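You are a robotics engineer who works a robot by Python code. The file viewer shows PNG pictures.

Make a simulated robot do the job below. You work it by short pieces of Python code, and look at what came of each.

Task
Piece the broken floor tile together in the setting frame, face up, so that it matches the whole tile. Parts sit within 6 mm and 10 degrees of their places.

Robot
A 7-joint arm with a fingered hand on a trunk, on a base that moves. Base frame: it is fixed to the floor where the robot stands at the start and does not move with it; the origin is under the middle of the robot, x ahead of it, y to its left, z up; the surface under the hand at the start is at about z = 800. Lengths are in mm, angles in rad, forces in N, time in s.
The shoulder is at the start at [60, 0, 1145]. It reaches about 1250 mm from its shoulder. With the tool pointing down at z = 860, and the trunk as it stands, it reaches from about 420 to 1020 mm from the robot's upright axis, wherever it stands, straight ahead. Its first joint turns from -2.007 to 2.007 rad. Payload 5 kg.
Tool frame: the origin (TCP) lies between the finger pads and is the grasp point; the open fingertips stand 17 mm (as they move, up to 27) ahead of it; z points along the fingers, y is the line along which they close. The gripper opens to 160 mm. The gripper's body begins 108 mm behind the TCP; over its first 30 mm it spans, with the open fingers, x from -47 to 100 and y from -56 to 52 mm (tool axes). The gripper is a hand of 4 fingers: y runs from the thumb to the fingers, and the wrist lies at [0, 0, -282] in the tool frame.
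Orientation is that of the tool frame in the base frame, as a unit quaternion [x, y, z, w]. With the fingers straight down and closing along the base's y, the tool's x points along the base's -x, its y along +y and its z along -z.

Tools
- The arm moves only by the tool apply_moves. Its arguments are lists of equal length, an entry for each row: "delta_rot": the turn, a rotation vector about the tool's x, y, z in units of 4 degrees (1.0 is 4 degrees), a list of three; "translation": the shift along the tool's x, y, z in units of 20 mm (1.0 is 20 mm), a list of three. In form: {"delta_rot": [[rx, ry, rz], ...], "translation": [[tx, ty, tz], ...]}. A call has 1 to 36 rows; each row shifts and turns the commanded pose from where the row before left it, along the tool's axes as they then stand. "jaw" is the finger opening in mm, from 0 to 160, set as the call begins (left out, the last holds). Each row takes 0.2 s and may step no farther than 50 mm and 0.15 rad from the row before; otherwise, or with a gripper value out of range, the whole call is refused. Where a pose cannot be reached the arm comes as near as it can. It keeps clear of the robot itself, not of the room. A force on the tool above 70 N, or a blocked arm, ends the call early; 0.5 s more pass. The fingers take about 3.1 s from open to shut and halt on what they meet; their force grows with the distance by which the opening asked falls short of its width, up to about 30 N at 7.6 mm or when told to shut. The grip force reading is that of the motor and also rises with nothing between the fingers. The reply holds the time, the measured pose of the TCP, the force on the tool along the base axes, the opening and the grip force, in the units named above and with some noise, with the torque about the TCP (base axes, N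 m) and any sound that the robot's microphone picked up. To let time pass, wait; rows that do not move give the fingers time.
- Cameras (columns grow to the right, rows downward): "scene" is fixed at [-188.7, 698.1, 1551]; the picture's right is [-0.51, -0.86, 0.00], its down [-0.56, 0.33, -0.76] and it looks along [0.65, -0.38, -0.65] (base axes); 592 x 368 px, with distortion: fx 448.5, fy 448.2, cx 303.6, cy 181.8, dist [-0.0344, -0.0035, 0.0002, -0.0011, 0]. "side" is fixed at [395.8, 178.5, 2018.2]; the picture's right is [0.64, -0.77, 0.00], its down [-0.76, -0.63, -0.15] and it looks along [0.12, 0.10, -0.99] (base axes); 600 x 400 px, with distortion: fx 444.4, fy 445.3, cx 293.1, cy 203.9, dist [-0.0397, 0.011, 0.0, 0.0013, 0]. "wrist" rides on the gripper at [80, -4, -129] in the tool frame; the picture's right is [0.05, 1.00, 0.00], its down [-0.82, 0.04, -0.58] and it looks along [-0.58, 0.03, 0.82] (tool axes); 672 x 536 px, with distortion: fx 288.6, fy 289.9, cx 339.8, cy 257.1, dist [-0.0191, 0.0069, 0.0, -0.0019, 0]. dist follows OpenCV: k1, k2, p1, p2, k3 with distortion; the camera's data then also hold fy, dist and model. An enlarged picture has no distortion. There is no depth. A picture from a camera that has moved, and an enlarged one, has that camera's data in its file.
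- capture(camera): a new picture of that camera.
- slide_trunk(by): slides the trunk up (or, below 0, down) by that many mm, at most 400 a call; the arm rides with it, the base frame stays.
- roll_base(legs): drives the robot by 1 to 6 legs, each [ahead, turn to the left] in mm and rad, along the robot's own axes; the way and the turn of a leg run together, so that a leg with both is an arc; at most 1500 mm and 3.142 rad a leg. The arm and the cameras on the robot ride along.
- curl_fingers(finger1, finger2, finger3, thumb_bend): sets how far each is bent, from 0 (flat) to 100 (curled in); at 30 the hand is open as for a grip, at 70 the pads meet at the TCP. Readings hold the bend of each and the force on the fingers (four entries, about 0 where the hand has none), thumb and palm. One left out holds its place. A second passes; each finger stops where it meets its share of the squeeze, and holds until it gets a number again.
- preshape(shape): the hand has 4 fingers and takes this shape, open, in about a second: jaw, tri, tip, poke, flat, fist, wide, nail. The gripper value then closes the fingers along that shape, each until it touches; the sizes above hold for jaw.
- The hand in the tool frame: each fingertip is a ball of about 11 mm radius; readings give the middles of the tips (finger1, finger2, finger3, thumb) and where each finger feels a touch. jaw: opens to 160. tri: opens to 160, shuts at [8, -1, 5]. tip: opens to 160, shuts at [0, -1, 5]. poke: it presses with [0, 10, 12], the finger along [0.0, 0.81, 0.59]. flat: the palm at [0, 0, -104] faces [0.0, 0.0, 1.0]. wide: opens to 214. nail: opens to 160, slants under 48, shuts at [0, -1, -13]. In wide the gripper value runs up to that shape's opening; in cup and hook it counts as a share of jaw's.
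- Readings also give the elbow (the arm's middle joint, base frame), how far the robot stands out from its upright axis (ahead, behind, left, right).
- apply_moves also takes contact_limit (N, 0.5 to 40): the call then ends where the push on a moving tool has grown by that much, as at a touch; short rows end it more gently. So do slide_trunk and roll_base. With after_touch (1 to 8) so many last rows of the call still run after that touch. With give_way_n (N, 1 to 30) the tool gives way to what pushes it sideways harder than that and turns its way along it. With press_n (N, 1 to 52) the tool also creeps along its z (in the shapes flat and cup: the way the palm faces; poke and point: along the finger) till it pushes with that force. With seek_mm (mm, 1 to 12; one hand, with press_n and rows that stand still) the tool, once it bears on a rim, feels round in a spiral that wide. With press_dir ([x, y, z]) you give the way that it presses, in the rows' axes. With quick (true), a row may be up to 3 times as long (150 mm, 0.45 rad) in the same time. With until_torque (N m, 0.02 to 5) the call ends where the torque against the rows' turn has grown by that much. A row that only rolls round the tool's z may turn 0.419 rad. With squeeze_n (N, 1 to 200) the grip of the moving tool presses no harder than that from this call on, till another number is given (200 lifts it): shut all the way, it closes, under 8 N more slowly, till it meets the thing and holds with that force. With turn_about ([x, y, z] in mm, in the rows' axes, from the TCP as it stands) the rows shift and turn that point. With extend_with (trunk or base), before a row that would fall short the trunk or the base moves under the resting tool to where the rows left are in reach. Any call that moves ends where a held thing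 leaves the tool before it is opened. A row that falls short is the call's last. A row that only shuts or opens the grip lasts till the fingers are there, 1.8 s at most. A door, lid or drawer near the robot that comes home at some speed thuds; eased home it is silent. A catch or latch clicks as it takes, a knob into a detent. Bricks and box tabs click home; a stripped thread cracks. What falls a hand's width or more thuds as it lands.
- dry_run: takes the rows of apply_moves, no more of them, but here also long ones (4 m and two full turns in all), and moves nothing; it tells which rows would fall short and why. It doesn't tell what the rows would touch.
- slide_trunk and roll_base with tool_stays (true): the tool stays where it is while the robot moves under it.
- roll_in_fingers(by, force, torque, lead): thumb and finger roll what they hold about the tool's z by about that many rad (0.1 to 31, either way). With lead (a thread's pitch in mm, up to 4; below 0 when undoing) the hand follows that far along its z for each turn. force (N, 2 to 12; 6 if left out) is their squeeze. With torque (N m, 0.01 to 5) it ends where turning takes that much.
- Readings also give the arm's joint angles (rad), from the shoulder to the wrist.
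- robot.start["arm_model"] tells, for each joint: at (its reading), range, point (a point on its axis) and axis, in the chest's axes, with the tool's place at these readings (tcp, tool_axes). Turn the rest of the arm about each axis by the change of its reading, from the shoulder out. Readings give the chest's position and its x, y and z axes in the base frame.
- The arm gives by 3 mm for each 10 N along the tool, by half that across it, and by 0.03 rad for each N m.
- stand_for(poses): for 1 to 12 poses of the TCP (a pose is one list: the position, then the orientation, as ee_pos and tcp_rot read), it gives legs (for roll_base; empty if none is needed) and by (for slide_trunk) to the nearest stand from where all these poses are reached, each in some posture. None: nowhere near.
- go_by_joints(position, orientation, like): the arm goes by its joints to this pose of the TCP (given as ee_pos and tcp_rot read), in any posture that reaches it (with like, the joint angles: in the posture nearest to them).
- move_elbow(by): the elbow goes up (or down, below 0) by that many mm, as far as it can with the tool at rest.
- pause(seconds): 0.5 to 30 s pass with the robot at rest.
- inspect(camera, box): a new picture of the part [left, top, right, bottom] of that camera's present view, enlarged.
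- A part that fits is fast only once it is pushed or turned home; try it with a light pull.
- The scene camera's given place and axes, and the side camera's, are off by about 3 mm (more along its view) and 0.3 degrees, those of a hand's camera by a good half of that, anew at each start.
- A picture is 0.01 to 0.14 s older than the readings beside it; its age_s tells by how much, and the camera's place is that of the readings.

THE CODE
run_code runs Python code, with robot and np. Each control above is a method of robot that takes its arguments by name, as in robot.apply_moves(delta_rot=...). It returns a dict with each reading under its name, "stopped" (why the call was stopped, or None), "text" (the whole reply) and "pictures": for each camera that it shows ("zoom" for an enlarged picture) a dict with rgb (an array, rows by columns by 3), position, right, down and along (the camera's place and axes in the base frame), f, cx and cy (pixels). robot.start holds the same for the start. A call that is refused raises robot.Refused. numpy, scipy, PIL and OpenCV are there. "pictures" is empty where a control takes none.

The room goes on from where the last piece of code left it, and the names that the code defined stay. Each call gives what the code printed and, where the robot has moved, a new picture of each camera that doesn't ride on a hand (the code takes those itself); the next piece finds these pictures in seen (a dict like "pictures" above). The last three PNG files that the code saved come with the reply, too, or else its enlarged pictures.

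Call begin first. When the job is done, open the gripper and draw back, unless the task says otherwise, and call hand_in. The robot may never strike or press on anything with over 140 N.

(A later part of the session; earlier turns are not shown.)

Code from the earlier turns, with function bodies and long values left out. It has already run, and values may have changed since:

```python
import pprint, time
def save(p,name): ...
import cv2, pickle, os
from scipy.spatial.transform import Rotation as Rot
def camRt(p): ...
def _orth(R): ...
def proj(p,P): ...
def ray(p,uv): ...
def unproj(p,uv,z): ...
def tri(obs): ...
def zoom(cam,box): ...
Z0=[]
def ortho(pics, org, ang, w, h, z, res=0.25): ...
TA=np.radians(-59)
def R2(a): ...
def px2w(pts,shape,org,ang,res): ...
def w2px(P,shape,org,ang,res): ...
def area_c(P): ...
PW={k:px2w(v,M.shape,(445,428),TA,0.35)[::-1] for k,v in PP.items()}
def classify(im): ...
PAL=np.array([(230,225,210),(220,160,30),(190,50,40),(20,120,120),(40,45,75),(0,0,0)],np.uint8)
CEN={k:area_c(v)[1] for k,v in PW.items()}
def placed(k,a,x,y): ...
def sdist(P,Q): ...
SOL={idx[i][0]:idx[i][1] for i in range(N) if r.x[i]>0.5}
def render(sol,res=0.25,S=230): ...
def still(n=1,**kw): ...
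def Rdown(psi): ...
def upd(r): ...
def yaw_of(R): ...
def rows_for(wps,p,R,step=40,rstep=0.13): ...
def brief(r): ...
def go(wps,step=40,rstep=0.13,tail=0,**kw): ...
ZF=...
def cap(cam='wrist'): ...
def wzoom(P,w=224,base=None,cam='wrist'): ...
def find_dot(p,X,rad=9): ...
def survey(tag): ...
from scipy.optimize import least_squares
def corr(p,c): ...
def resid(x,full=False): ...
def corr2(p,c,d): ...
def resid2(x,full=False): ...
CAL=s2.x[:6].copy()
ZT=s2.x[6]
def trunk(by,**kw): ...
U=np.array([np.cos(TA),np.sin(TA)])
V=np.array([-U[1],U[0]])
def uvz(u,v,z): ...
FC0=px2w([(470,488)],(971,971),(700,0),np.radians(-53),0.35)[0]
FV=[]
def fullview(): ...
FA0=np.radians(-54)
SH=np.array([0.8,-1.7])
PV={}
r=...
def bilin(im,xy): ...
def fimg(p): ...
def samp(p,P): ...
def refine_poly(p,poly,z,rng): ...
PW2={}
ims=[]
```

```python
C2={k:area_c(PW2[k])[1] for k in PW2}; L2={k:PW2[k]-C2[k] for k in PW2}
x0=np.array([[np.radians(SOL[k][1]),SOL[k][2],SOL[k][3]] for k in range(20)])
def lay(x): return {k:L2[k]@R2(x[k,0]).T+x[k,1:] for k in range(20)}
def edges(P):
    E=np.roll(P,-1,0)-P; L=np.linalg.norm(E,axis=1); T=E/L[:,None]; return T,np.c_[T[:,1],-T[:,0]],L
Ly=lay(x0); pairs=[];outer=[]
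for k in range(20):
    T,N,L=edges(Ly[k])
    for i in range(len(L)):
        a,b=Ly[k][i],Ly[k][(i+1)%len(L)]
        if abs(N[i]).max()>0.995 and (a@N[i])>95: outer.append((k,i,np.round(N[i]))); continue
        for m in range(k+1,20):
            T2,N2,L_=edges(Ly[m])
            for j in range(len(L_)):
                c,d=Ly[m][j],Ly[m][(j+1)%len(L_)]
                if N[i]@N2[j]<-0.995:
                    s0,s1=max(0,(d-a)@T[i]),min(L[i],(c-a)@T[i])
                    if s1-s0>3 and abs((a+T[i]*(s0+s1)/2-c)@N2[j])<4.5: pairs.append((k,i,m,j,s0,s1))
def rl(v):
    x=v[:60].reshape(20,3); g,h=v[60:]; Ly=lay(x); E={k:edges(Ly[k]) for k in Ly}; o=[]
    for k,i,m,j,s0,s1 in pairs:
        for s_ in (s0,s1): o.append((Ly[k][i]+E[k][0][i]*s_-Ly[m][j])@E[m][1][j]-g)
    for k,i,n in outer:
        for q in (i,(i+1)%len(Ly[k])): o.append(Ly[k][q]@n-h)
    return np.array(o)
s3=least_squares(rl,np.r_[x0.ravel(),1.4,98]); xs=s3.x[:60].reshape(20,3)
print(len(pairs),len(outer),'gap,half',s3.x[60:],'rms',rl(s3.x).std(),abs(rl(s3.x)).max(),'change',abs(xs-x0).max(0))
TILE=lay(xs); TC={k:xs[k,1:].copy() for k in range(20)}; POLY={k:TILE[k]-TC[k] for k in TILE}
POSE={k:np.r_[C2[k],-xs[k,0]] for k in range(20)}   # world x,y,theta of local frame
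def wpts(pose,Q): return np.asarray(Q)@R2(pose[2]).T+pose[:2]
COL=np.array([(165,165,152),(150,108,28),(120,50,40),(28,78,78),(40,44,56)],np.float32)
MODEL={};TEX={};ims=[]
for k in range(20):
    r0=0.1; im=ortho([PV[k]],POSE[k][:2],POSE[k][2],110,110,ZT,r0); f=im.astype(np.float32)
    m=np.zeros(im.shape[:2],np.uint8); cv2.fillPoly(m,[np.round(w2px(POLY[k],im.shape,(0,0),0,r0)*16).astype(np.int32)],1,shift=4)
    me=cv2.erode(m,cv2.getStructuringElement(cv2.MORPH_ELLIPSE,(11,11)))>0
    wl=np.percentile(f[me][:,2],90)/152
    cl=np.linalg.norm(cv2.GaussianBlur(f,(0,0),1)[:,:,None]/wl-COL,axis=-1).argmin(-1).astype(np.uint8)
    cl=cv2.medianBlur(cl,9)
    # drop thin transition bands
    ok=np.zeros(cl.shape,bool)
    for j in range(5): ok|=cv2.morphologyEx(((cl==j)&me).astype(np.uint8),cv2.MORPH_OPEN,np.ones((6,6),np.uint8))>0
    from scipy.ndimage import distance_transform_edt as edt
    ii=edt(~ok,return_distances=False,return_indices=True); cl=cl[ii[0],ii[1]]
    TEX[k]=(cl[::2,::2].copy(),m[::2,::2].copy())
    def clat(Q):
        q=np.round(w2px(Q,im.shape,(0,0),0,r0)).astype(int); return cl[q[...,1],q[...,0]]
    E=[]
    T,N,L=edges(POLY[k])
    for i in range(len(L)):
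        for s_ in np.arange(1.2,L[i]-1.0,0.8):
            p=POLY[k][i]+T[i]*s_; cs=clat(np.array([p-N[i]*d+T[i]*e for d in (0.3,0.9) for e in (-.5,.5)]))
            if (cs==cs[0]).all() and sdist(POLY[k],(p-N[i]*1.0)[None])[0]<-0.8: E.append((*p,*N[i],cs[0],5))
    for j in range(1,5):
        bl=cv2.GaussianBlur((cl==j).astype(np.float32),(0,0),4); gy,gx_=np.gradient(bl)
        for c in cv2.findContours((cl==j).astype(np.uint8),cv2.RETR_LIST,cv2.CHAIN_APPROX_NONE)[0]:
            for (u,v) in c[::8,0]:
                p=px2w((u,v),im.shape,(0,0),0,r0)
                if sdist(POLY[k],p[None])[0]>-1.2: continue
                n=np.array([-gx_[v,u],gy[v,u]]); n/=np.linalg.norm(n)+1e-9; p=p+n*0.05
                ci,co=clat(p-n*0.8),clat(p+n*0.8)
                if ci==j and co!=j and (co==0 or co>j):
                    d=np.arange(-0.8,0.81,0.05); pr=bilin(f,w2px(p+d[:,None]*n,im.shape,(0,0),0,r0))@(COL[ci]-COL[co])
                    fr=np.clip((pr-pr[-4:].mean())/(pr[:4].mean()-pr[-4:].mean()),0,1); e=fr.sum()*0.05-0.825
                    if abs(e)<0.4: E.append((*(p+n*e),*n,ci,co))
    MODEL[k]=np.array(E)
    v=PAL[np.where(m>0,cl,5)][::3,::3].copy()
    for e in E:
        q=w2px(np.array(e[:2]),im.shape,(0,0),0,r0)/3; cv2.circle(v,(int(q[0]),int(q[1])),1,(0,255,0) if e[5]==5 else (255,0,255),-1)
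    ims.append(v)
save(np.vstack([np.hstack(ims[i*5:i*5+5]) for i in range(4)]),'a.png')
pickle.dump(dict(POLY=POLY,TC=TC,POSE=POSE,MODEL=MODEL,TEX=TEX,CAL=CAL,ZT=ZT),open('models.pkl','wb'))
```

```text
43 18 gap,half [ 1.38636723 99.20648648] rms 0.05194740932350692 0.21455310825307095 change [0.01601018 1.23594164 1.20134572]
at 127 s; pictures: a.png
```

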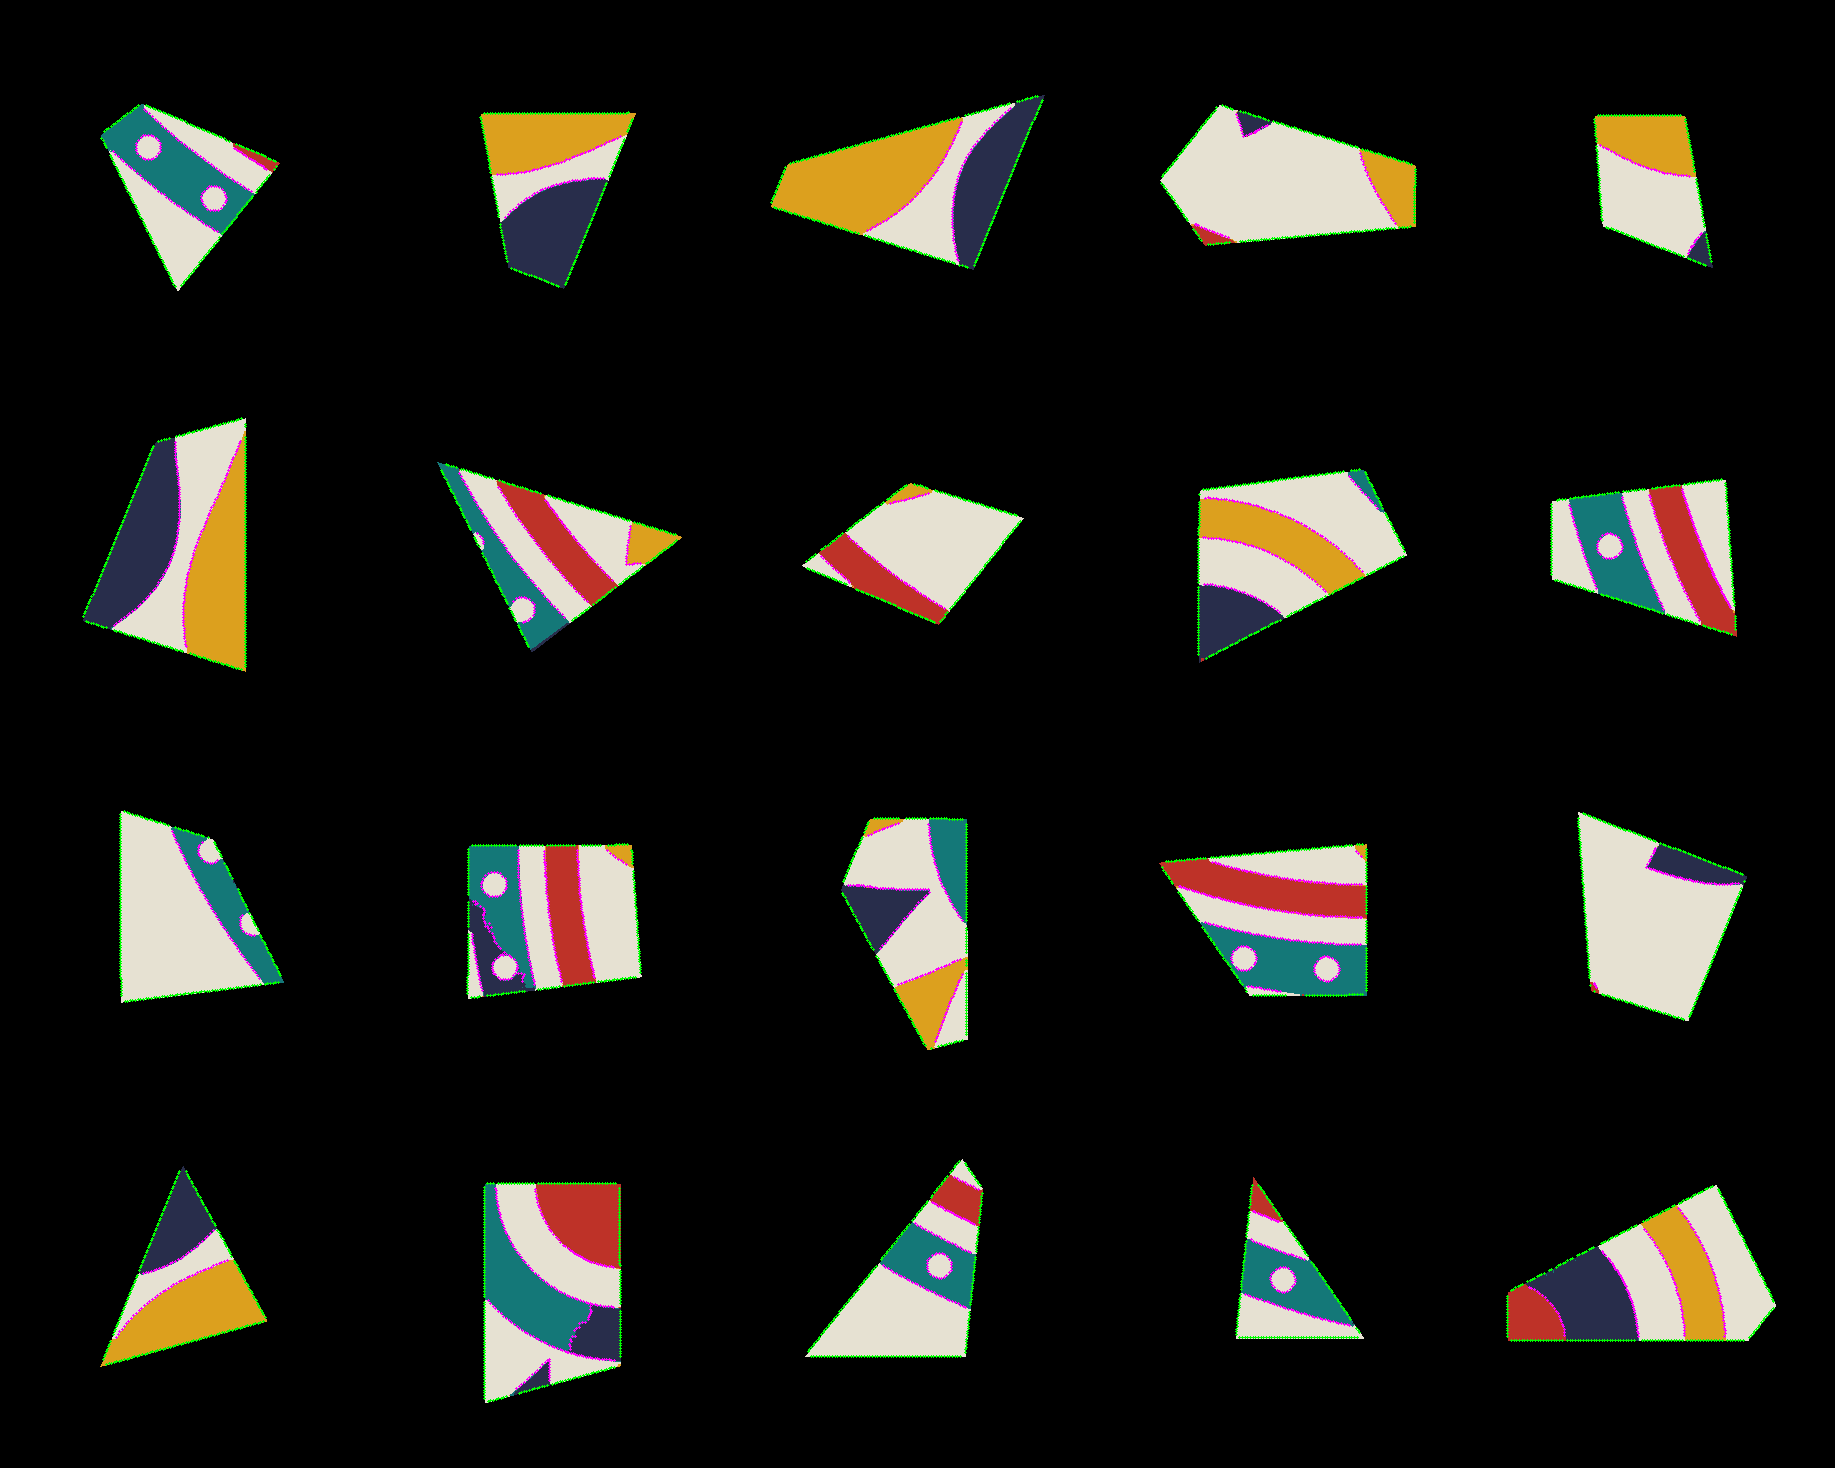

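```python
def build_model(k):
    r0=0.1; im=ortho([PV[k]],POSE0[k][:2],POSE0[k][2],110,110,ZT,r0); f=im.astype(np.float32)
    m=np.zeros(im.shape[:2],np.uint8); cv2.fillPoly(m,[np.round(w2px(POLY[k],im.shape,(0,0),0,r0)*16).astype(np.int32)],1,shift=4)
    me=cv2.erode(m,cv2.getStructuringElement(cv2.MORPH_ELLIPSE,(11,11)))>0
    wl=np.percentile(f[me][:,2],90)/152; fb=cv2.GaussianBlur(f,(0,0),1)
    cl=np.linalg.norm(fb[:,:,None]/wl-COL,axis=-1).argmin(-1).astype(np.uint8)
    tn=(cl>=3); fb2=cv2.GaussianBlur(f,(0,0),2); cl[tn]=np.where((fb2[...,1]-fb2[...,0])>0.26*fb2[...,1],3,4)[tn]
    cl=cv2.medianBlur(cl,9); ok=np.zeros(cl.shape,bool)
    for j in range(5): ok|=cv2.morphologyEx(((cl==j)&me).astype(np.uint8),cv2.MORPH_OPEN,np.ones((7,7),np.uint8))>0
    ii=edt(~ok,return_distances=False,return_indices=True); cl=cl[ii[0],ii[1]]
    TEX[k]=(cl[::2,::2].copy(),m[::2,::2].copy())
    def clat(Q):
        q=np.round(w2px(Q,im.shape,(0,0),0,r0)).astype(int); return cl[q[...,1],q[...,0]]
    E=[]; T,N,L=edges(POLY[k])
    for i in range(len(L)):
        for s_ in np.arange(1.2,L[i]-1.0,0.8):
            p=POLY[k][i]+T[i]*s_; cs=clat(np.array([p-N[i]*d+T[i]*e for d in (0.3,0.9) for e in (-.5,.5)]))
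            if (cs==cs[0]).all() and sdist(POLY[k],(p-N[i]*1.0)[None])[0]<-0.8: E.append((*p,*N[i],cs[0],5))
    for j in range(1,5):
        bl=cv2.GaussianBlur((cl==j).astype(np.float32),(0,0),4); gy,gx_=np.gradient(bl)
        for c in cv2.findContours((cl==j).astype(np.uint8),cv2.RETR_LIST,cv2.CHAIN_APPROX_NONE)[0]:
            for (u,v) in c[::8,0]:
                p=px2w((u,v),im.shape,(0,0),0,r0)
                if sdist(POLY[k],p[None])[0]>-1.2: continue
                n=np.array([-gx_[v,u],gy[v,u]]); n/=np.linalg.norm(n)+1e-9; p=p+n*0.05
                ci,co=clat(p-n*0.8),clat(p+n*0.8)
                if ci==j and co!=j and (co==0 or co>j):
                    d=np.arange(-0.8,0.81,0.05); pr=bilin(f,w2px(p+d[:,None]*n,im.shape,(0,0),0,r0))@(COL[ci]-COL[co])
                    fr=np.clip((pr-pr[-4:].mean())/(pr[:4].mean()-pr[-4:].mean()),0,1); e=fr.sum()*0.05-0.825
                    if abs(e)<0.4: E.append((*(p+n*e),*n,ci,co))
    MODEL[k]=np.array(E)
POSE0={k:v.copy() for k,v in POSE.items()}
for k in range(20): build_model(k)
save(np.vstack([np.hstack([PAL[np.where(TEX[k][1]>0,TEX[k][0],5)][::3,::3] for k in range(i*10,i*10+10)]) for i in range(2)]),'b.png')
# frame: speck template from the side camera
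def speck(im,res):
    g=im[...,2].astype(np.float32); bg=cv2.medianBlur(im[...,2].copy(),int(9/res)//2*2+1).astype(np.float32)
    return np.clip((g-bg)/(bg+5),0,2)
FR=0.2
FS=ortho(ZF[:2],px2w([(470,488)],(971,971),(700,0),np.radians(-53),0.35)[0],FA0,270,270,838,FR)
def prof(im,axis,rngs):
    f=im.astype(np.float32); c=(f[...,0]-f[...,2])
    return [c[a:b].mean(0) if axis==0 else c[:,a:b].mean(1) for a,b in rngs]
for name,pics,z in [('w%d'%i,[corr(p,CAL) for p in FV[i][1]],832) for i in range(5)]:
    im=ortho(pics,FC0,FA0,270,270,z,FR); S1=speck(im,FR); S0_=speck(FS,FR)
    yy,xx=np.mgrid[:1350,:1350]; dm=np.maximum(abs(xx-674.5),abs(yy-674.5))*FR
    S1=S1*((dm>101.5)&(dm<122)); S0_=S0_*((dm>101.5)&(dm<122))
    Wm=np.eye(2,3,dtype=np.float32)
    for sg in (8,3,1): cc,Wm=cv2.findTransformECC(cv2.GaussianBlur(S0_,(0,0),sg),cv2.GaussianBlur(S1,(0,0),sg),Wm,cv2.MOTION_AFFINE,(3,100,1e-6),None,1)
    print(name,round(cc,2),Wm[:,:2].round(4).ravel(),((Wm@[674.5,674.5,1]-674.5)*FR).round(2))
save(FS,'a.png')
```

```text
w0 0.8 [ 1.0079 -0.0048  0.0043  1.0072] [4.37 0.02]
w1 0.74 [ 1.0042 -0.0022  0.0021  1.0043] [ 4.34 -0.51]
w2 0.64 [ 1.0042 -0.0023  0.002   1.0046] [ 6.08 -0.97]
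w3 0.62 [ 1.0083 -0.0017  0.0019  1.0074] [ 4.33 -0.57]
w4 0.67 [ 1.0037 -0.0028  0.0022  1.0037] [ 4.96 -1.48]
at 127 s; pictures: b.png, a.png
```

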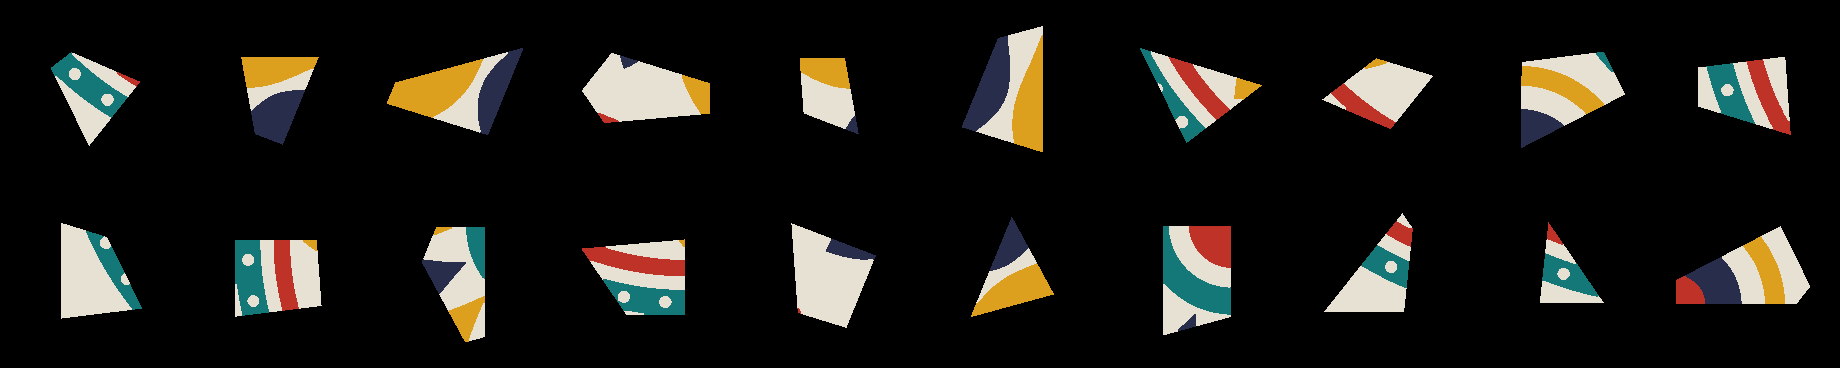

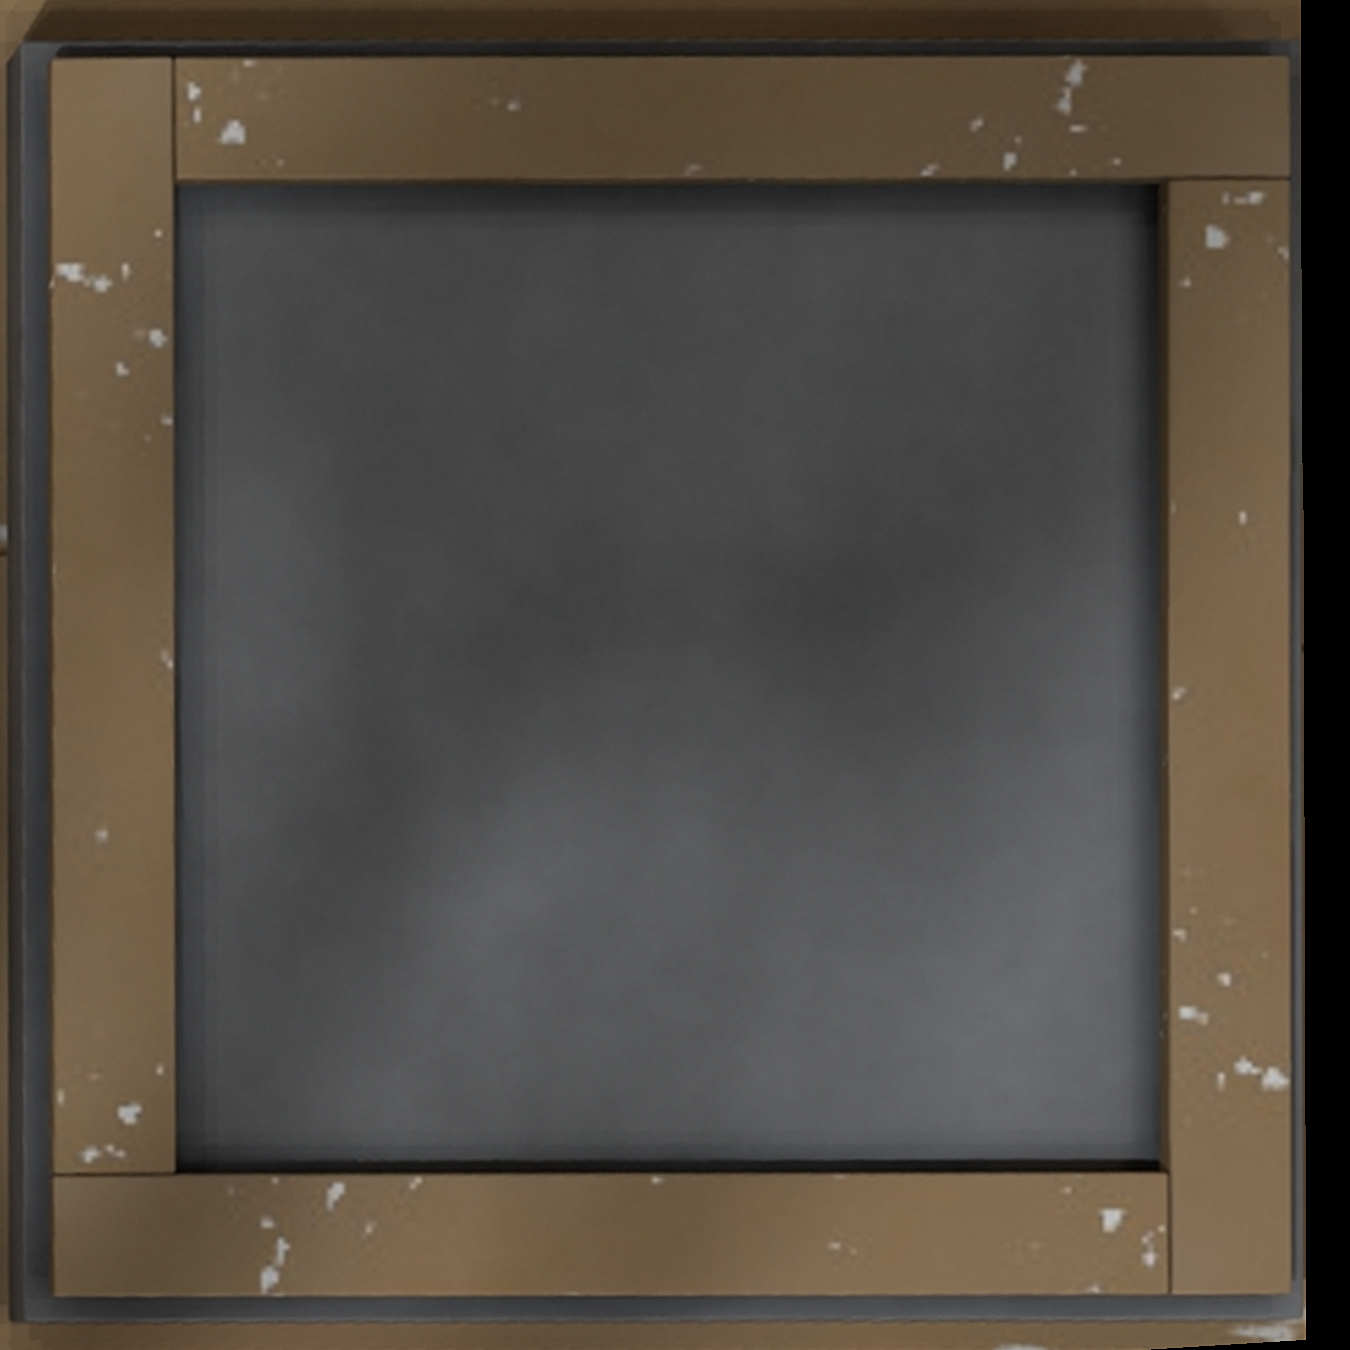

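```python
lib=r'''
def multi_samp(pics,P):
    """colour at world points, from the best picture of one view"""
    P=np.asarray(P,float); ctr=P.reshape(P.shape[0],-1,3).mean(1); out=np.full(P.shape,np.nan,np.float32); best=np.full(len(P),0.0); who=np.full(len(P),-1)
    for j,p in enumerate(pics):
        uv=proj(p,ctr); hh,ww=p['rgb'].shape[:2]
        m=np.minimum(np.minimum(uv[:,0],ww-1-uv[:,0]),np.minimum(uv[:,1],hh-1-uv[:,1]))
        m=np.where(m>0,np.minimum(m,60)*p['f']+m,0)
        s=m>best; best[s]=m[s]; who[s]=j
    for j,p in enumerate(pics):
        s=who==j
        if s.any(): out[s]=samp(p,P[s])
    return out,who
def shift_cam(p,d,ctr):
    """rigid correction d (rotvec, shift) about world point ctr"""
    R,C=camRt(p); Q=Rot.from_rotvec(d[:3]).as_matrix(); q=dict(p)
    q['right'],q['down'],q['along']=R@Q.T; q['position']=ctr+Q@(C-ctr)+d[3:]
    return q
def f2w(Q,z=None):
    Q=np.asarray(Q,float); W=Q[...,:2]@R2(FA).T+FC
    return W if z is None else np.concatenate([W,np.full(W.shape[:-1]+(1,),z)],-1)
def w2f(W): return (np.asarray(W,float)[...,:2]-FC)@R2(FA)
def find_specks(pics,srch=3.0):
    out=[]; r0=0.2; n=int(round(srch/r0))
    for i,(c,t) in enumerate(SPK):
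        h=t.shape[0]//2+n+12; a=(np.arange(2*h+1)-h)*r0; A,B=np.meshgrid(a,-a)
        P=f2w(np.dstack([A+c[0],B+c[1]]),ZR)
        im,who=multi_samp(pics,P[None]); im=im[0]
        if who[0]<0 or np.isnan(im[12:-12,12:-12]).any(): continue
        im=np.nan_to_num(im,nan=60); g=im[...,2]/(im[...,0]+1)
        core=im[12+n:-12-n,12+n:-12-n]
        if np.median(core[...,2]/(core[...,0]+1))>0.8: continue
        g=np.clip(speck(np.clip(im,0,255).astype(np.uint8),r0),0,2)[12:-12,12:-12].astype(np.float32)
        s=cv2.matchTemplate(g,t,cv2.TM_CCOEFF_NORMED); iy,ix=np.unravel_index(s.argmax(),s.shape)
        if s.max()<0.75 or min(iy,ix)==0 or max(iy,ix)==2*n: continue
        dx=(s[iy,ix-1]-s[iy,ix+1])/(2*(s[iy,ix-1]-2*s[iy,ix]+s[iy,ix+1])); dy=(s[iy-1,ix]-s[iy+1,ix])/(2*(s[iy-1,ix]-2*s[iy,ix]+s[iy+1,ix]))
        out.append((i,c+np.array([ix+dx-n,-(iy+dy-n)])*r0,s.max()))
    return out
def locate(pics,verbose=False,srch=3.0):
    """correct a view against the frame's specks"""
    f=find_specks(pics,srch); R,C=camRt(pics[0]); ctr=C+R[2]*150
    if len(f)==0: return pics,np.zeros(6),ctr,0,0
    Xt=f2w([SPK[i][0] for i,_,_ in f],ZR); Xo=f2w([q for _,q,_ in f],ZR); v=Xo-C
    def rs(d,full=False):
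        Q=Rot.from_rotvec(d[:3]).as_matrix(); C2_=ctr+Q@(C-ctr)+d[3:]; w=v@Q.T
        e=(C2_+w*((ZR-C2_[2])/w[:,2])[:,None]-Xt)[:,:2]
        if full: return e
        e=e/0.12; nn=np.linalg.norm(e,axis=1,keepdims=True)+1e-9
        return np.r_[(e*np.sqrt(np.log1p(nn**2/4)*4)/nn).ravel(),d[:3]/0.002,d[3:]/0.9]
    d0=np.zeros(6); d0[3:5]=np.median((Xt-Xo)[:,:2],0)
    d=least_squares(rs,d0,x_scale=[.001]*3+[1]*3).x; e=np.linalg.norm(rs(d,True),axis=1)
    if verbose: print('specks',len(f),'inl',(e<0.4).sum(),'med',np.median(e).round(2),(d[:3]*1000).round(1),d[3:].round(2))
    return [shift_cam(p,d,ctr) for p in pics],d,ctr,int((e<0.4).sum()),np.median(e)
COLX=np.vstack([COL,[(48,48,48)]]).astype(np.float32)
def track(pics,k,R,t,dof=3,rngs=(3,1.5,0.8,0.5),prior=None):
    """R,t: top-face pose of shard k. dof 3 (flat), 4 (with height), 6"""
    E=MODEL[k]; E=E[~((E[:,4]==4)&(E[:,5]==5))]
    Pl=np.c_[E[:,:2],np.zeros(len(E))]; Nl=np.c_[E[:,2:4],np.zeros(len(E))]; ci=E[:,4].astype(int); co=E[:,5].astype(int)
    Wc=COLX[ci]-COLX[co]
    Wc[(ci==3)&(co==5)]=(-40,25,15); Wc[(ci==2)&(co==5)]=(60,-40,-20); Wc[(ci==1)&(co==5)]=(70,30,-70)
    Wn=np.linalg.norm(Wc,axis=1); Wc=Wc/Wn[:,None]; expc=((COLX[ci]-COLX[co])*Wc).sum(1)
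    C=np.array(pics[0]['position'],float); R=R.copy(); t=np.array(t,float); t0=t.copy(); R0=R.copy()
    for rng in rngs:
        st=0.1; d=np.arange(-rng-1.0,rng+1.0+1e-6,st); Pw=Pl@R.T+t; Nw=Nl@R.T
        S,who=multi_samp(pics,Pw[:,None]+d[None,:,None]*Nw[:,None])
        S=cv2.blur(S,(3,1)); pr=(S*Wc[:,None]).sum(-1)
        g=pr[:,7:-13]-pr[:,13:-7]; dd=d[10:-10]
        Si=S[:,4:-16]; ch=Si/(Si.sum(-1,keepdims=True)+1); cc=COL[ci]/COL[ci].sum(1,keepdims=True)
        gain=Si.sum(-1)/COL[ci].sum(1)[:,None]
        okc=(np.linalg.norm(ch-cc[:,None],axis=-1)<np.where(ci==0,0.045,0.14)[:,None])&(gain>np.where(ci==0,0.55,0.45)[:,None])&(gain<2.3)
        g=np.nan_to_num(g/expc[:,None]/np.clip(gain,0.6,2))*okc
        j=(np.minimum(g,1.0)*(1-0.35*(dd/rng)**2)).argmax(1); ar=np.arange(len(j)); gm=g[ar,j]
        jj=np.clip(j[:,None]+np.arange(-4,5),0,len(dd)-1); gr=np.nan_to_num((pr[:,9:-11]-pr[:,11:-9]))[ar[:,None],jj].clip(0)
        e=(gr*dd[jj]).sum(1)/(gr.sum(1)+1e-6); ok=(gm>0.22)&(j>0)&(j<len(dd)-1)
        if ok.sum()<12: return R,t,0,9
        X=(Pw+e[:,None]*Nw)[ok]; v=X-C; pl=Pl[ok]; nl=Nl[ok]; w=np.where(co[ok]==5,0.7,1.0)
        idx={3:[2,3,4],4:[2,3,4,5],6:[0,1,2,3,4,5]}[dof]
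        def mk(x):
            q=np.zeros(6); q[idx]=x; return Rot.from_rotvec(q[:3]).as_matrix()@R,t+q[3:]
        def rs(x,full=False):
            Rn,tn=mk(x); Cl=(C-tn)@Rn; vl=v@Rn; Y=Cl-vl*(Cl[2]/vl[:,2])[:,None]; e_=((Y-pl)*nl).sum(1)
            if full: return e_
            sc=max(0.12,rng/5); o=np.sign(e_)*np.sqrt(np.log1p((e_/sc)**2))*w
            pz=[(tn[2]-t0[2])/(prior or 3.0)]; pt=Rot.from_matrix(Rn@R0.T).as_rotvec()[:2]/(0.03 if rng>1 else 0.1)
            return np.r_[o,pz,pt]
        x=least_squares(rs,np.zeros(len(idx)),x_scale=np.array([.03]*3+[1]*3)[idx]).x
        e_=rs(x,True); R,t=mk(x)
    return R,t,(abs(e_)<0.25).sum()/len(E),np.median(abs(e_))
def Rz(a): return Rot.from_euler('z',a).as_matrix()
def ang(R): return np.arctan2(R[1,0]-R[0,1],R[0,0]+R[1,1])
def wrap(a): return (a+np.pi)%(2*np.pi)-np.pi
'''
exec(lib); open('lib1.py','w').write(lib)
# frame template, in frame coordinates
SCL=1.0055; ZR=832.0
cpx=np.array([(175.5+1169)/2,(179+1172.5)/2]); rot=-0.0035
A_=np.array([[np.cos(rot),-np.sin(rot)],[np.sin(rot),np.cos(rot)]])/SCL
Wm=np.c_[A_,cpx-A_@[674.5,674.5]]
FT=cv2.warpAffine(FS,Wm,(1350,1350),flags=cv2.INTER_CUBIC|cv2.WARP_INVERSE_MAP)
f=FT.astype(np.float32); c=f[...,0]
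for nm,sl in [('L',(slice(300,400),slice(160,190))),('L',(slice(950,1050),slice(160,190))),('R',(slice(300,400),slice(1155,1185))),('R',(slice(750,850),slice(1155,1185)))]:
    pr=c[sl].mean(0); g=abs(np.diff(pr)); print(nm,[(round((sl[1].start+j+.5-674.5)*.2,1),round(float(g[j]),1)) for j in range(1,len(g)-1) if g[j]>=g[j-1] and g[j]>=g[j+1] and g[j]>1.5])
for nm,sl in [('T',(slice(160,195),slice(300,400))),('T',(slice(160,195),slice(780,880))),('B',(slice(1155,1185),slice(450,550))),('B',(slice(1155,1185),slice(900,1000)))]:
    pr=c[sl].mean(1); g=abs(np.diff(pr)); print(nm,[(round(-(sl[0].start+j+.5-674.5)*.2,1),round(float(g[j]),1)) for j in range(1,len(g)-1) if g[j]>=g[j-1] and g[j]>=g[j+1] and g[j]>1.5])
SP=speck(FT,FR).astype(np.float32); yy,xx=np.mgrid[:1350,:1350]; dm=np.maximum(abs(xx-674.5),abs(yy-674.5))*FR
G_=cv2.GaussianBlur(SP*((dm>100.5)&(dm<123)),(0,0),3); SPK=[]; vis=FT.copy()
while G_.max()>0.16:
    iy,ix=np.unravel_index(G_.argmax(),G_.shape); G_[iy-24:iy+25,ix-24:ix+25]=0
    if dm[iy,ix]<102.5 or dm[iy,ix]>121.5: continue
    h=int(min(20,(dm[iy,ix]-100.2)/FR,(124.5-dm[iy,ix])/FR))
    SPK.append((np.array([ix-674.5,-(iy-674.5)])*FR,SP[iy-h:iy+h+1,ix-h:ix+h+1].copy())); cv2.rectangle(vis,(ix-h,iy-h),(ix+h,iy+h),(255,0,255),1)
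print(len(SPK)); save(vis,'a.png')
FA=FA0+0.0; FC=FC0+R2(FA0)@np.array([4.8-0.45,0.7-0.25])
t0=time.time(); Ds=[]
for i in range(5): Ds.append(locate([corr(p,CAL) for p in FV[i][1]],True)[1])
print(time.time()-t0,np.mean(Ds,0))
for k in (3,14,15,5):
    t0=time.time(); R_,t_,q,e=track([PV[k]],k,Rz(POSE[k][2]+0.04),np.r_[POSE[k][:2]+[1.5,-1.5],ZT+1],dof=6); print(k,(t_-np.r_[POSE[k][:2],ZT]).round(2),np.degrees(Rot.from_matrix(R_@Rz(-POSE[k][2])).as_rotvec()).round(2),q,e,time.time()-t0)
```

```text
L [(-102.6, 1.7), (-100.2, 13.6), (-99.2, 1.7)]
L [(-100.4, 18.8), (-98.6, 3.2)]
R [(98.2, 3.0), (98.6, 2.2), (100.0, 10.4)]
R [(98.4, 2.6), (99.8, 15.4)]
T [(101.2, 2.0), (100.2, 10.4), (99.0, 4.1)]
T [(100.0, 9.3), (98.8, 5.2)]
B [(-97.2, 10.0), (-99.0, 2.9), (-100.0, 22.0)]
B [(-97.4, 16.3), (-99.2, 3.6), (-100.0, 24.8)]
43
specks 33 inl 33 med 0.05 [ 2.4 -0.5  1.3] [ 0.91 -0.23 -0.74]
specks 30 inl 30 med 0.03 [ 0.4  0.4 -1.3] [ 0.36 -0.22  0.36]
specks 27 inl 27 med 0.05 [ 1.3 -0.5 -1.3] [-1.13  0.73  0.32]
specks 27 inl 27 med 0.04 [-0.6 -1.6 -1.9] [-0.08  0.04 -0.78]
specks 27 inl 27 med 0.04 [ 0.3  1.  -0.9] [-0.65 -0.42  0.34]
0.9079596996307373 [ 0.00077072 -0.00022516 -0.00082498 -0.11708121 -0.02089098 -0.1010866 ]
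3 [-0.    0.01 -0.05] [-0.09 -0.02 -0.  ] 0.992619926199262 0.007038697619626205 0.0994727611541748
14 [ 0.01 -0.01 -0.05] [0.19 0.13 0.04] 0.9910714285714286 0.007369493275096686 0.06021904945373535
15 [ 0.   0.  -0.1] [-0.19  0.31  0.01] 0.9900990099009901 0.006065419605096493 0.06746268272399902
5 [ 0.03  0.02 -0.2 ] [ 0.14 -0.04  0.02] 1.0 0.004258761342442478 0.05253028869628906
at 127 s; pictures: a.png
```

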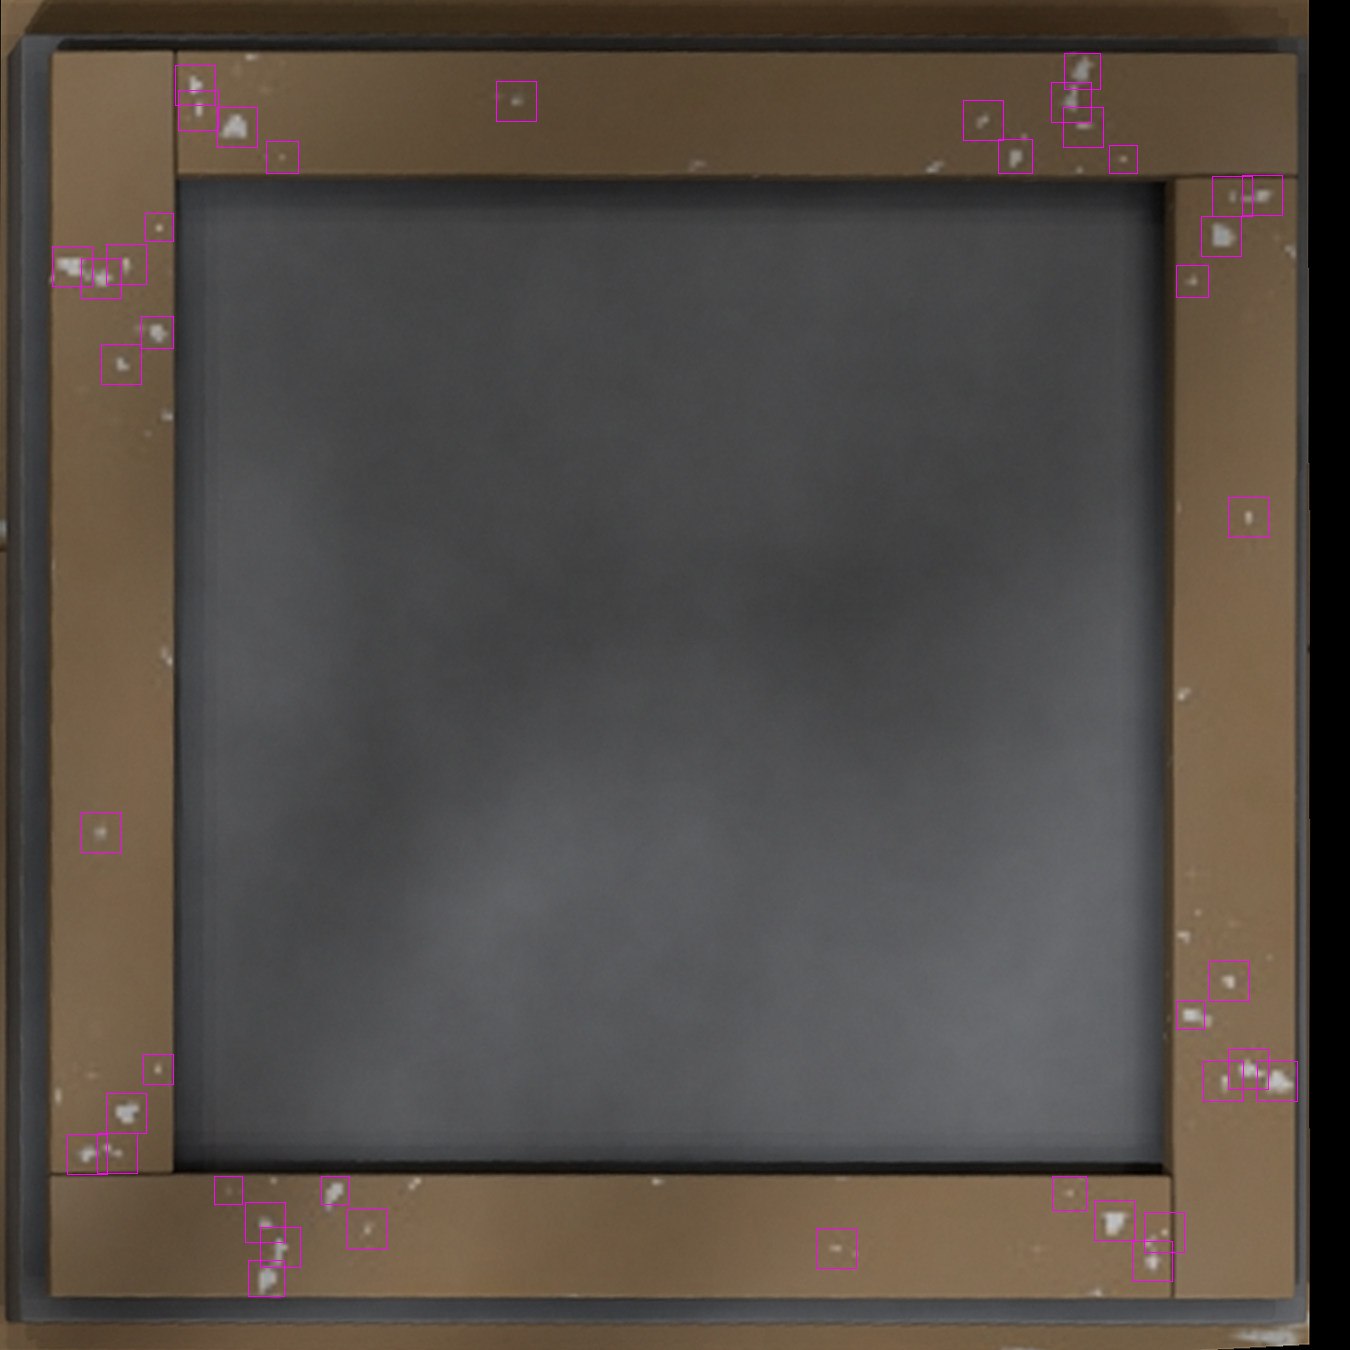

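```python
SPK=[((c-[-0.2,0.05])@R2(0.0016).T,t) for c,t in SPK]; FC=FC+[0.12,0.02]+R2(FA)@[-0.2,0.05]; FA=FA-0.0008
RB=12.0
def pdist(P,q):
    T,N,L=edges(P); d=q-P; s=np.clip((d*T).sum(1),0,L); e=np.linalg.norm(d-T*s[:,None],axis=1).min()
    return -e if ((d*N).sum(1)<0).all() else e
def grasps(k):
    P=POLY[k]; T,N,L=edges(P); out=[]
    for i in range(len(L)):
        for j in range(i+1,len(L)):
            if N[i]@N[j]>-0.55: continue
            ax=N[i]-N[j]; a0=np.arctan2(ax[1],ax[0]); beta=np.degrees(np.arccos(-N[i]@N[j]))/2
            for da in (-12,-8,-4,0,4,8,12):
                y=np.array([np.cos(a0+np.radians(da)),np.sin(a0+np.radians(da))]); x=np.array([y[1],-y[0]])
                for off in (-6,-4,-2,-1,0,1,2,4,6):
                    o=x*off; c1=o+y*((P[i]-o)@N[i])/(y@N[i]); c2=o+y*((P[j]-o)@N[j])/(y@N[j])
                    s1=(c1-P[i])@T[i]; s2=(c2-P[j])@T[j]; mg=min(s1,L[i]-s1,s2,L[j]-s2)
                    if mg<3.5: continue
                    b1,b2=c1+RB*N[i],c2+RB*N[j]; fr=beta+abs(da)
                    cost=(fr/14)**2+(off/2.5)**2+(da/8)**2+(4/mg)**2*1.5
                    out.append(dict(i=i,j=j,b1=b1,b2=b2,c1=c1,c2=c2,beta=beta,da=da,off=off,mg=mg,cost=cost,w=np.linalg.norm(b1-b2)-2*RB))
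    return sorted(out,key=lambda g:g['cost'])
GR={k:grasps(k) for k in range(20)}
for k in GR:
    seenp=set(); s_=''
    for g in GR[k]:
        if (g['i'],g['j']) not in seenp: seenp.add((g['i'],g['j'])); s_+=' | e%d-%d b%.0f da%d off%d mg%.0f w%.0f c%.1f'%(g['i'],g['j'],g['beta'],g['da'],g['off'],g['mg'],g['w'],g['cost'])
    print(k,s_)
ADJ={k:set() for k in range(20)}
for k,i,m,j,s0,s1 in pairs: ADJ[k].add(m); ADJ[m].add(k)
def need(b,poly,r=RB+0.5):
    d=max(pdist(poly,b),0); return np.sqrt(max(r*r-d*d,0))
for k in GR:
    GR[k]=[g for g in GR[k] if g['cost']<9]
    for g in GR[k]:
        y=(g['b1']-g['b2'])/np.linalg.norm(g['b1']-g['b2'])
        bs=[TC[k]+g['b1'],TC[k]+g['b2'],TC[k]+g['b1']+3*y,TC[k]+g['b2']-3*y]
        g['blk']={m:h for m in range(20) if m!=k and np.linalg.norm(TC[m]-TC[k])<120 for h in [max(need(b,TILE[m]) for b in bs)] if h>0}
        g['rim']=max(abs(b).max() for b in bs)>100-6
from scipy.optimize import linprog
def clear(k,S):
    T,N,L=edges(POLY[k]); A=[];b=[]
    for a,i,m,j,_,_ in pairs:
        if a==k and m in S: A.append(np.r_[N[i],1]); b.append(1.4)
        if m==k and a in S: A.append(np.r_[N[j],1]); b.append(1.4)
    for a,i,n in outer:
        if a==k: A.append(np.r_[n,1]); b.append(1.2)
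    for t in np.arange(12)*np.pi/6: A.append([np.cos(t),np.sin(t),0]); b.append(5)
    r=linprog([0,0,-1],A_ub=A,b_ub=b,bounds=[(None,None)]*2+[(0,4)]); return r.x[2],r.x[:2]
import itertools
NB={k:sorted(set(ADJ[k])|set(m for g in GR[k] for m in g['blk'])) for k in range(20)}
print({k:len(v) for k,v in NB.items()})
```

```text
0  | e0-2 b7 da0 off0 mg8 w46 c0.7 | e1-3 b20 da0 off0 mg18 w34 c2.1
1  | e0-2 b11 da0 off0 mg8 w49 c1.0 | e1-3 b16 da0 off0 mg19 w33 c1.4
2  | e0-2 b16 da0 off0 mg18 w36 c1.4 | e0-3 b26 da0 off1 mg6 w42 c4.3 | e1-3 b0 da12 off-6 mg5 w64 c9.8
3  | e1-3 b11 da0 off0 mg22 w33 c0.7 | e2-4 b19 da4 off-2 mg4 w70 c4.9 | e0-2 b17 da-12 off-2 mg4 w71 c9.0 | e1-4 b23 da12 off4 mg4 w45 c12.4 | e0-3 b19 da-12 off6 mg4 w44 c14.5
4  | e1-3 b3 da0 off0 mg11 w29 c0.3 | e0-2 b11 da0 off0 mg6 w38 c1.2
5  | e0-2 b11 da0 off0 mg27 w39 c0.7 | e1-3 b16 da0 off0 mg9 w64 c1.6
6  | e0-2 b23 da0 off0 mg17 w35 c2.9 | e1-2 b27 da0 off0 mg12 w38 c3.9
7  | e1-3 b3 da0 off0 mg9 w37 c0.3 | e0-2 b7 da0 off0 mg11 w36 c0.4
8  | e1-3 b10 da0 off0 mg19 w39 c0.6 | e0-2 b13 da0 off0 mg10 w59 c1.2
9  | e0-2 b2 da0 off0 mg8 w54 c0.4 | e1-3 b12 da0 off0 mg21 w36 c0.8
10  | e1-3 b13 da0 off0 mg21 w37 c0.9 | e0-2 b12 da0 off0 mg7 w48 c1.3
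11  | e1-3 b2 da0 off0 mg19 w51 c0.1 | e0-2 b3 da0 off0 mg23 w43 c0.1
12  | e1-3 b14 da0 off0 mg14 w31 c1.2 | e2-4 b8 da4 off-1 mg6 w69 c1.8 | e0-3 b11 da-8 off4 mg4 w38 c7.2
13  | e0-2 b2 da0 off0 mg11 w43 c0.2 | e1-3 b17 da0 off0 mg14 w48 c1.6
14  | e0-2 b2 da0 off0 mg10 w48 c0.3 | e1-3 b13 da0 off0 mg17 w42 c1.0
15  | e0-1 b25 da0 off0 mg14 w31 c3.4 | e1-2 b26 da0 off0 mg13 w32 c3.6
16  | e0-2 b0 da0 off0 mg24 w41 c0.0 | e1-3 b8 da0 off0 mg16 w60 c0.4
17  | e1-3 b16 da0 off0 mg15 w30 c1.4 | e0-3 b26 da0 off1 mg5 w35 c4.5 | e0-2 b28 da0 off1 mg5 w59 c4.9
18  | e0-2 b20 da0 off0 mg13 w23 c2.2 | e1-2 b28 da0 off-1 mg7 w26 c4.6
19  | e0-2 b14 da0 off0 mg25 w35 c1.0 | e1-4 b13 da0 off0 mg7 w75 c1.4
{0: 6, 1: 4, 2: 8, 3: 7, 4: 4, 5: 6, 6: 9, 7: 9, 8: 5, 9: 5, 10: 4, 11: 3, 12: 5, 13: 3, 14: 7, 15: 6, 16: 3, 17: 6, 18: 3, 19: 3}
at 127 s; pictures: none, as the robot has not moved
```

```python
def gcost(g,S):
    h=max([v for m,v in g['blk'].items() if m in S]+[0])
    return 0.7*g['cost']+(max(h-2,0)/10)*(1.5+g['beta']/10)+(0.2 if g['rim'] else 0),h
TAB={};CL={}
for k in range(20):
    tb=np.zeros(1<<len(NB[k]))
    for s_ in range(len(tb)):
        S={m for b,m in enumerate(NB[k]) if s_>>b&1}; key=(k,frozenset(S&ADJ[k]))
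        if key not in CL:
            ne=len(set([i for a,i,m,j,_,_ in pairs if a==k and m in S]+[j for a,i,m,j,_,_ in pairs if m==k and a in S]+[i for a,i,n in outer if a==k]))
            CL[key]=(clear(k,S)[0],ne)
        c,ne=CL[key]
        tb[s_]=min(gcost(g,S)[0] for g in GR[k])+np.interp(c,[1.3,2,3,4],[3,2,0.7,0])+{0:5,1:1.2}.get(ne,0)
    TAB[k]=tb
allS=np.arange(1<<20); pc=np.zeros(1<<20,np.int8)
for b in range(20): pc+=(allS>>b&1).astype(np.int8)
def subidx(S,k): return sum(((S>>m)&1)<<b for b,m in enumerate(NB[k]))
Vv=np.full(1<<20,np.inf); Vv[-1]=0; AR=np.zeros(1<<20,np.int8)
for n in range(19,-1,-1):
    S=allS[pc==n]
    for k in range(20):
        s_=S[(S>>k&1)==0]; c=TAB[k][subidx(s_,k)]+Vv[s_|(1<<k)]; m=c<Vv[s_]; Vv[s_[m]]=c[m]; AR[s_[m]]=k
def show(order):
    S=set();tot=0
    for k in order:
        g=min(GR[k],key=lambda g:gcost(g,S)[0]); c=TAB[k][subidx(sum(1<<m for m in S),k)]; tot+=c
        print(k,'e%d-%d b%.0f da%d off%d'%(g['i'],g['j'],g['beta'],g['da'],g['off']),'h%.0f'%gcost(g,S)[1],'rim' if g['rim'] else '','clear %.1f sup %d'%CL[(k,frozenset(S&ADJ[k]))],'%.1f'%c); S.add(k)
    print(tot)
def best_from(pre):
    s_=sum(1<<m for m in pre); o=list(pre)
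    while len(o)<20: k=int(AR[s_]); o.append(k); s_|=1<<k
    return o
o=best_from([]); print(o); show(o)
for st in (19,11,13,16): o=best_from([st]); print(o,TAB[st][0]+Vv[1<<st])
```

```text
[11, 16, 12, 5, 15, 1, 2, 4, 19, 8, 10, 6, 7, 9, 17, 18, 13, 0, 3, 14]
11 e1-3 b2 da0 off0 h0 rim clear 4.0 sup 2 0.3
16 e0-2 b0 da0 off0 h0 rim clear 4.0 sup 2 0.2
12 e2-4 b8 da4 off-1 h0 rim clear 4.0 sup 2 1.4
5 e0-2 b11 da0 off0 h0 rim clear 4.0 sup 2 0.7
15 e1-2 b26 da0 off0 h0  clear 4.0 sup 1 3.8
1 e0-2 b11 da0 off2 h0 rim clear 4.0 sup 2 1.5
2 e0-2 b16 da0 off0 h12  clear 3.7 sup 2 4.5
4 e0-2 b11 da0 off0 h2 rim clear 1.7 sup 3 3.5
19 e0-2 b14 da0 off0 h0 rim clear 4.0 sup 2 0.9
8 e0-2 b13 da0 off0 h0 rim clear 3.9 sup 2 1.1
10 e1-3 b13 da0 off0 h0 rim clear 4.0 sup 2 0.9
6 e1-2 b27 da0 off0 h0  clear 3.4 sup 2 3.2
7 e1-3 b3 da0 off0 h12  clear 4.0 sup 2 2.1
9 e0-2 b2 da0 off0 h0 rim clear 2.5 sup 3 1.9
17 e1-3 b16 da0 off0 h0  clear 3.5 sup 2 1.4
18 e1-2 b28 da0 off-1 h0 rim clear 4.0 sup 2 3.4
13 e0-2 b2 da0 off0 h0 rim clear 2.8 sup 3 1.3
0 e0-2 b7 da0 off0 h12  clear 1.4 sup 4 5.6
3 e1-3 b11 da0 off0 h12  clear 1.3 sup 5 6.2
14 e0-2 b2 da0 off0 h12  clear 1.4 sup 4 4.8
48.715667717626104
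[19, 8, 10, 11, 16, 12, 15, 1, 4, 5, 2, 6, 7, 9, 17, 18, 13, 0, 3, 14] 48.71566771762609
[11, 16, 12, 5, 15, 1, 2, 4, 19, 8, 10, 6, 7, 9, 17, 18, 13, 0, 3, 14] 48.71566771762609
[13, 11, 16, 12, 5, 15, 1, 2, 4, 19, 8, 10, 6, 7, 9, 14, 17, 0, 3, 18] 52.568204963086316
[16, 11, 12, 5, 15, 1, 2, 4, 19, 8, 10, 6, 7, 9, 17, 18, 13, 0, 3, 14] 48.71566771762609
at 127 s; pictures: none, as the robot has not moved
```

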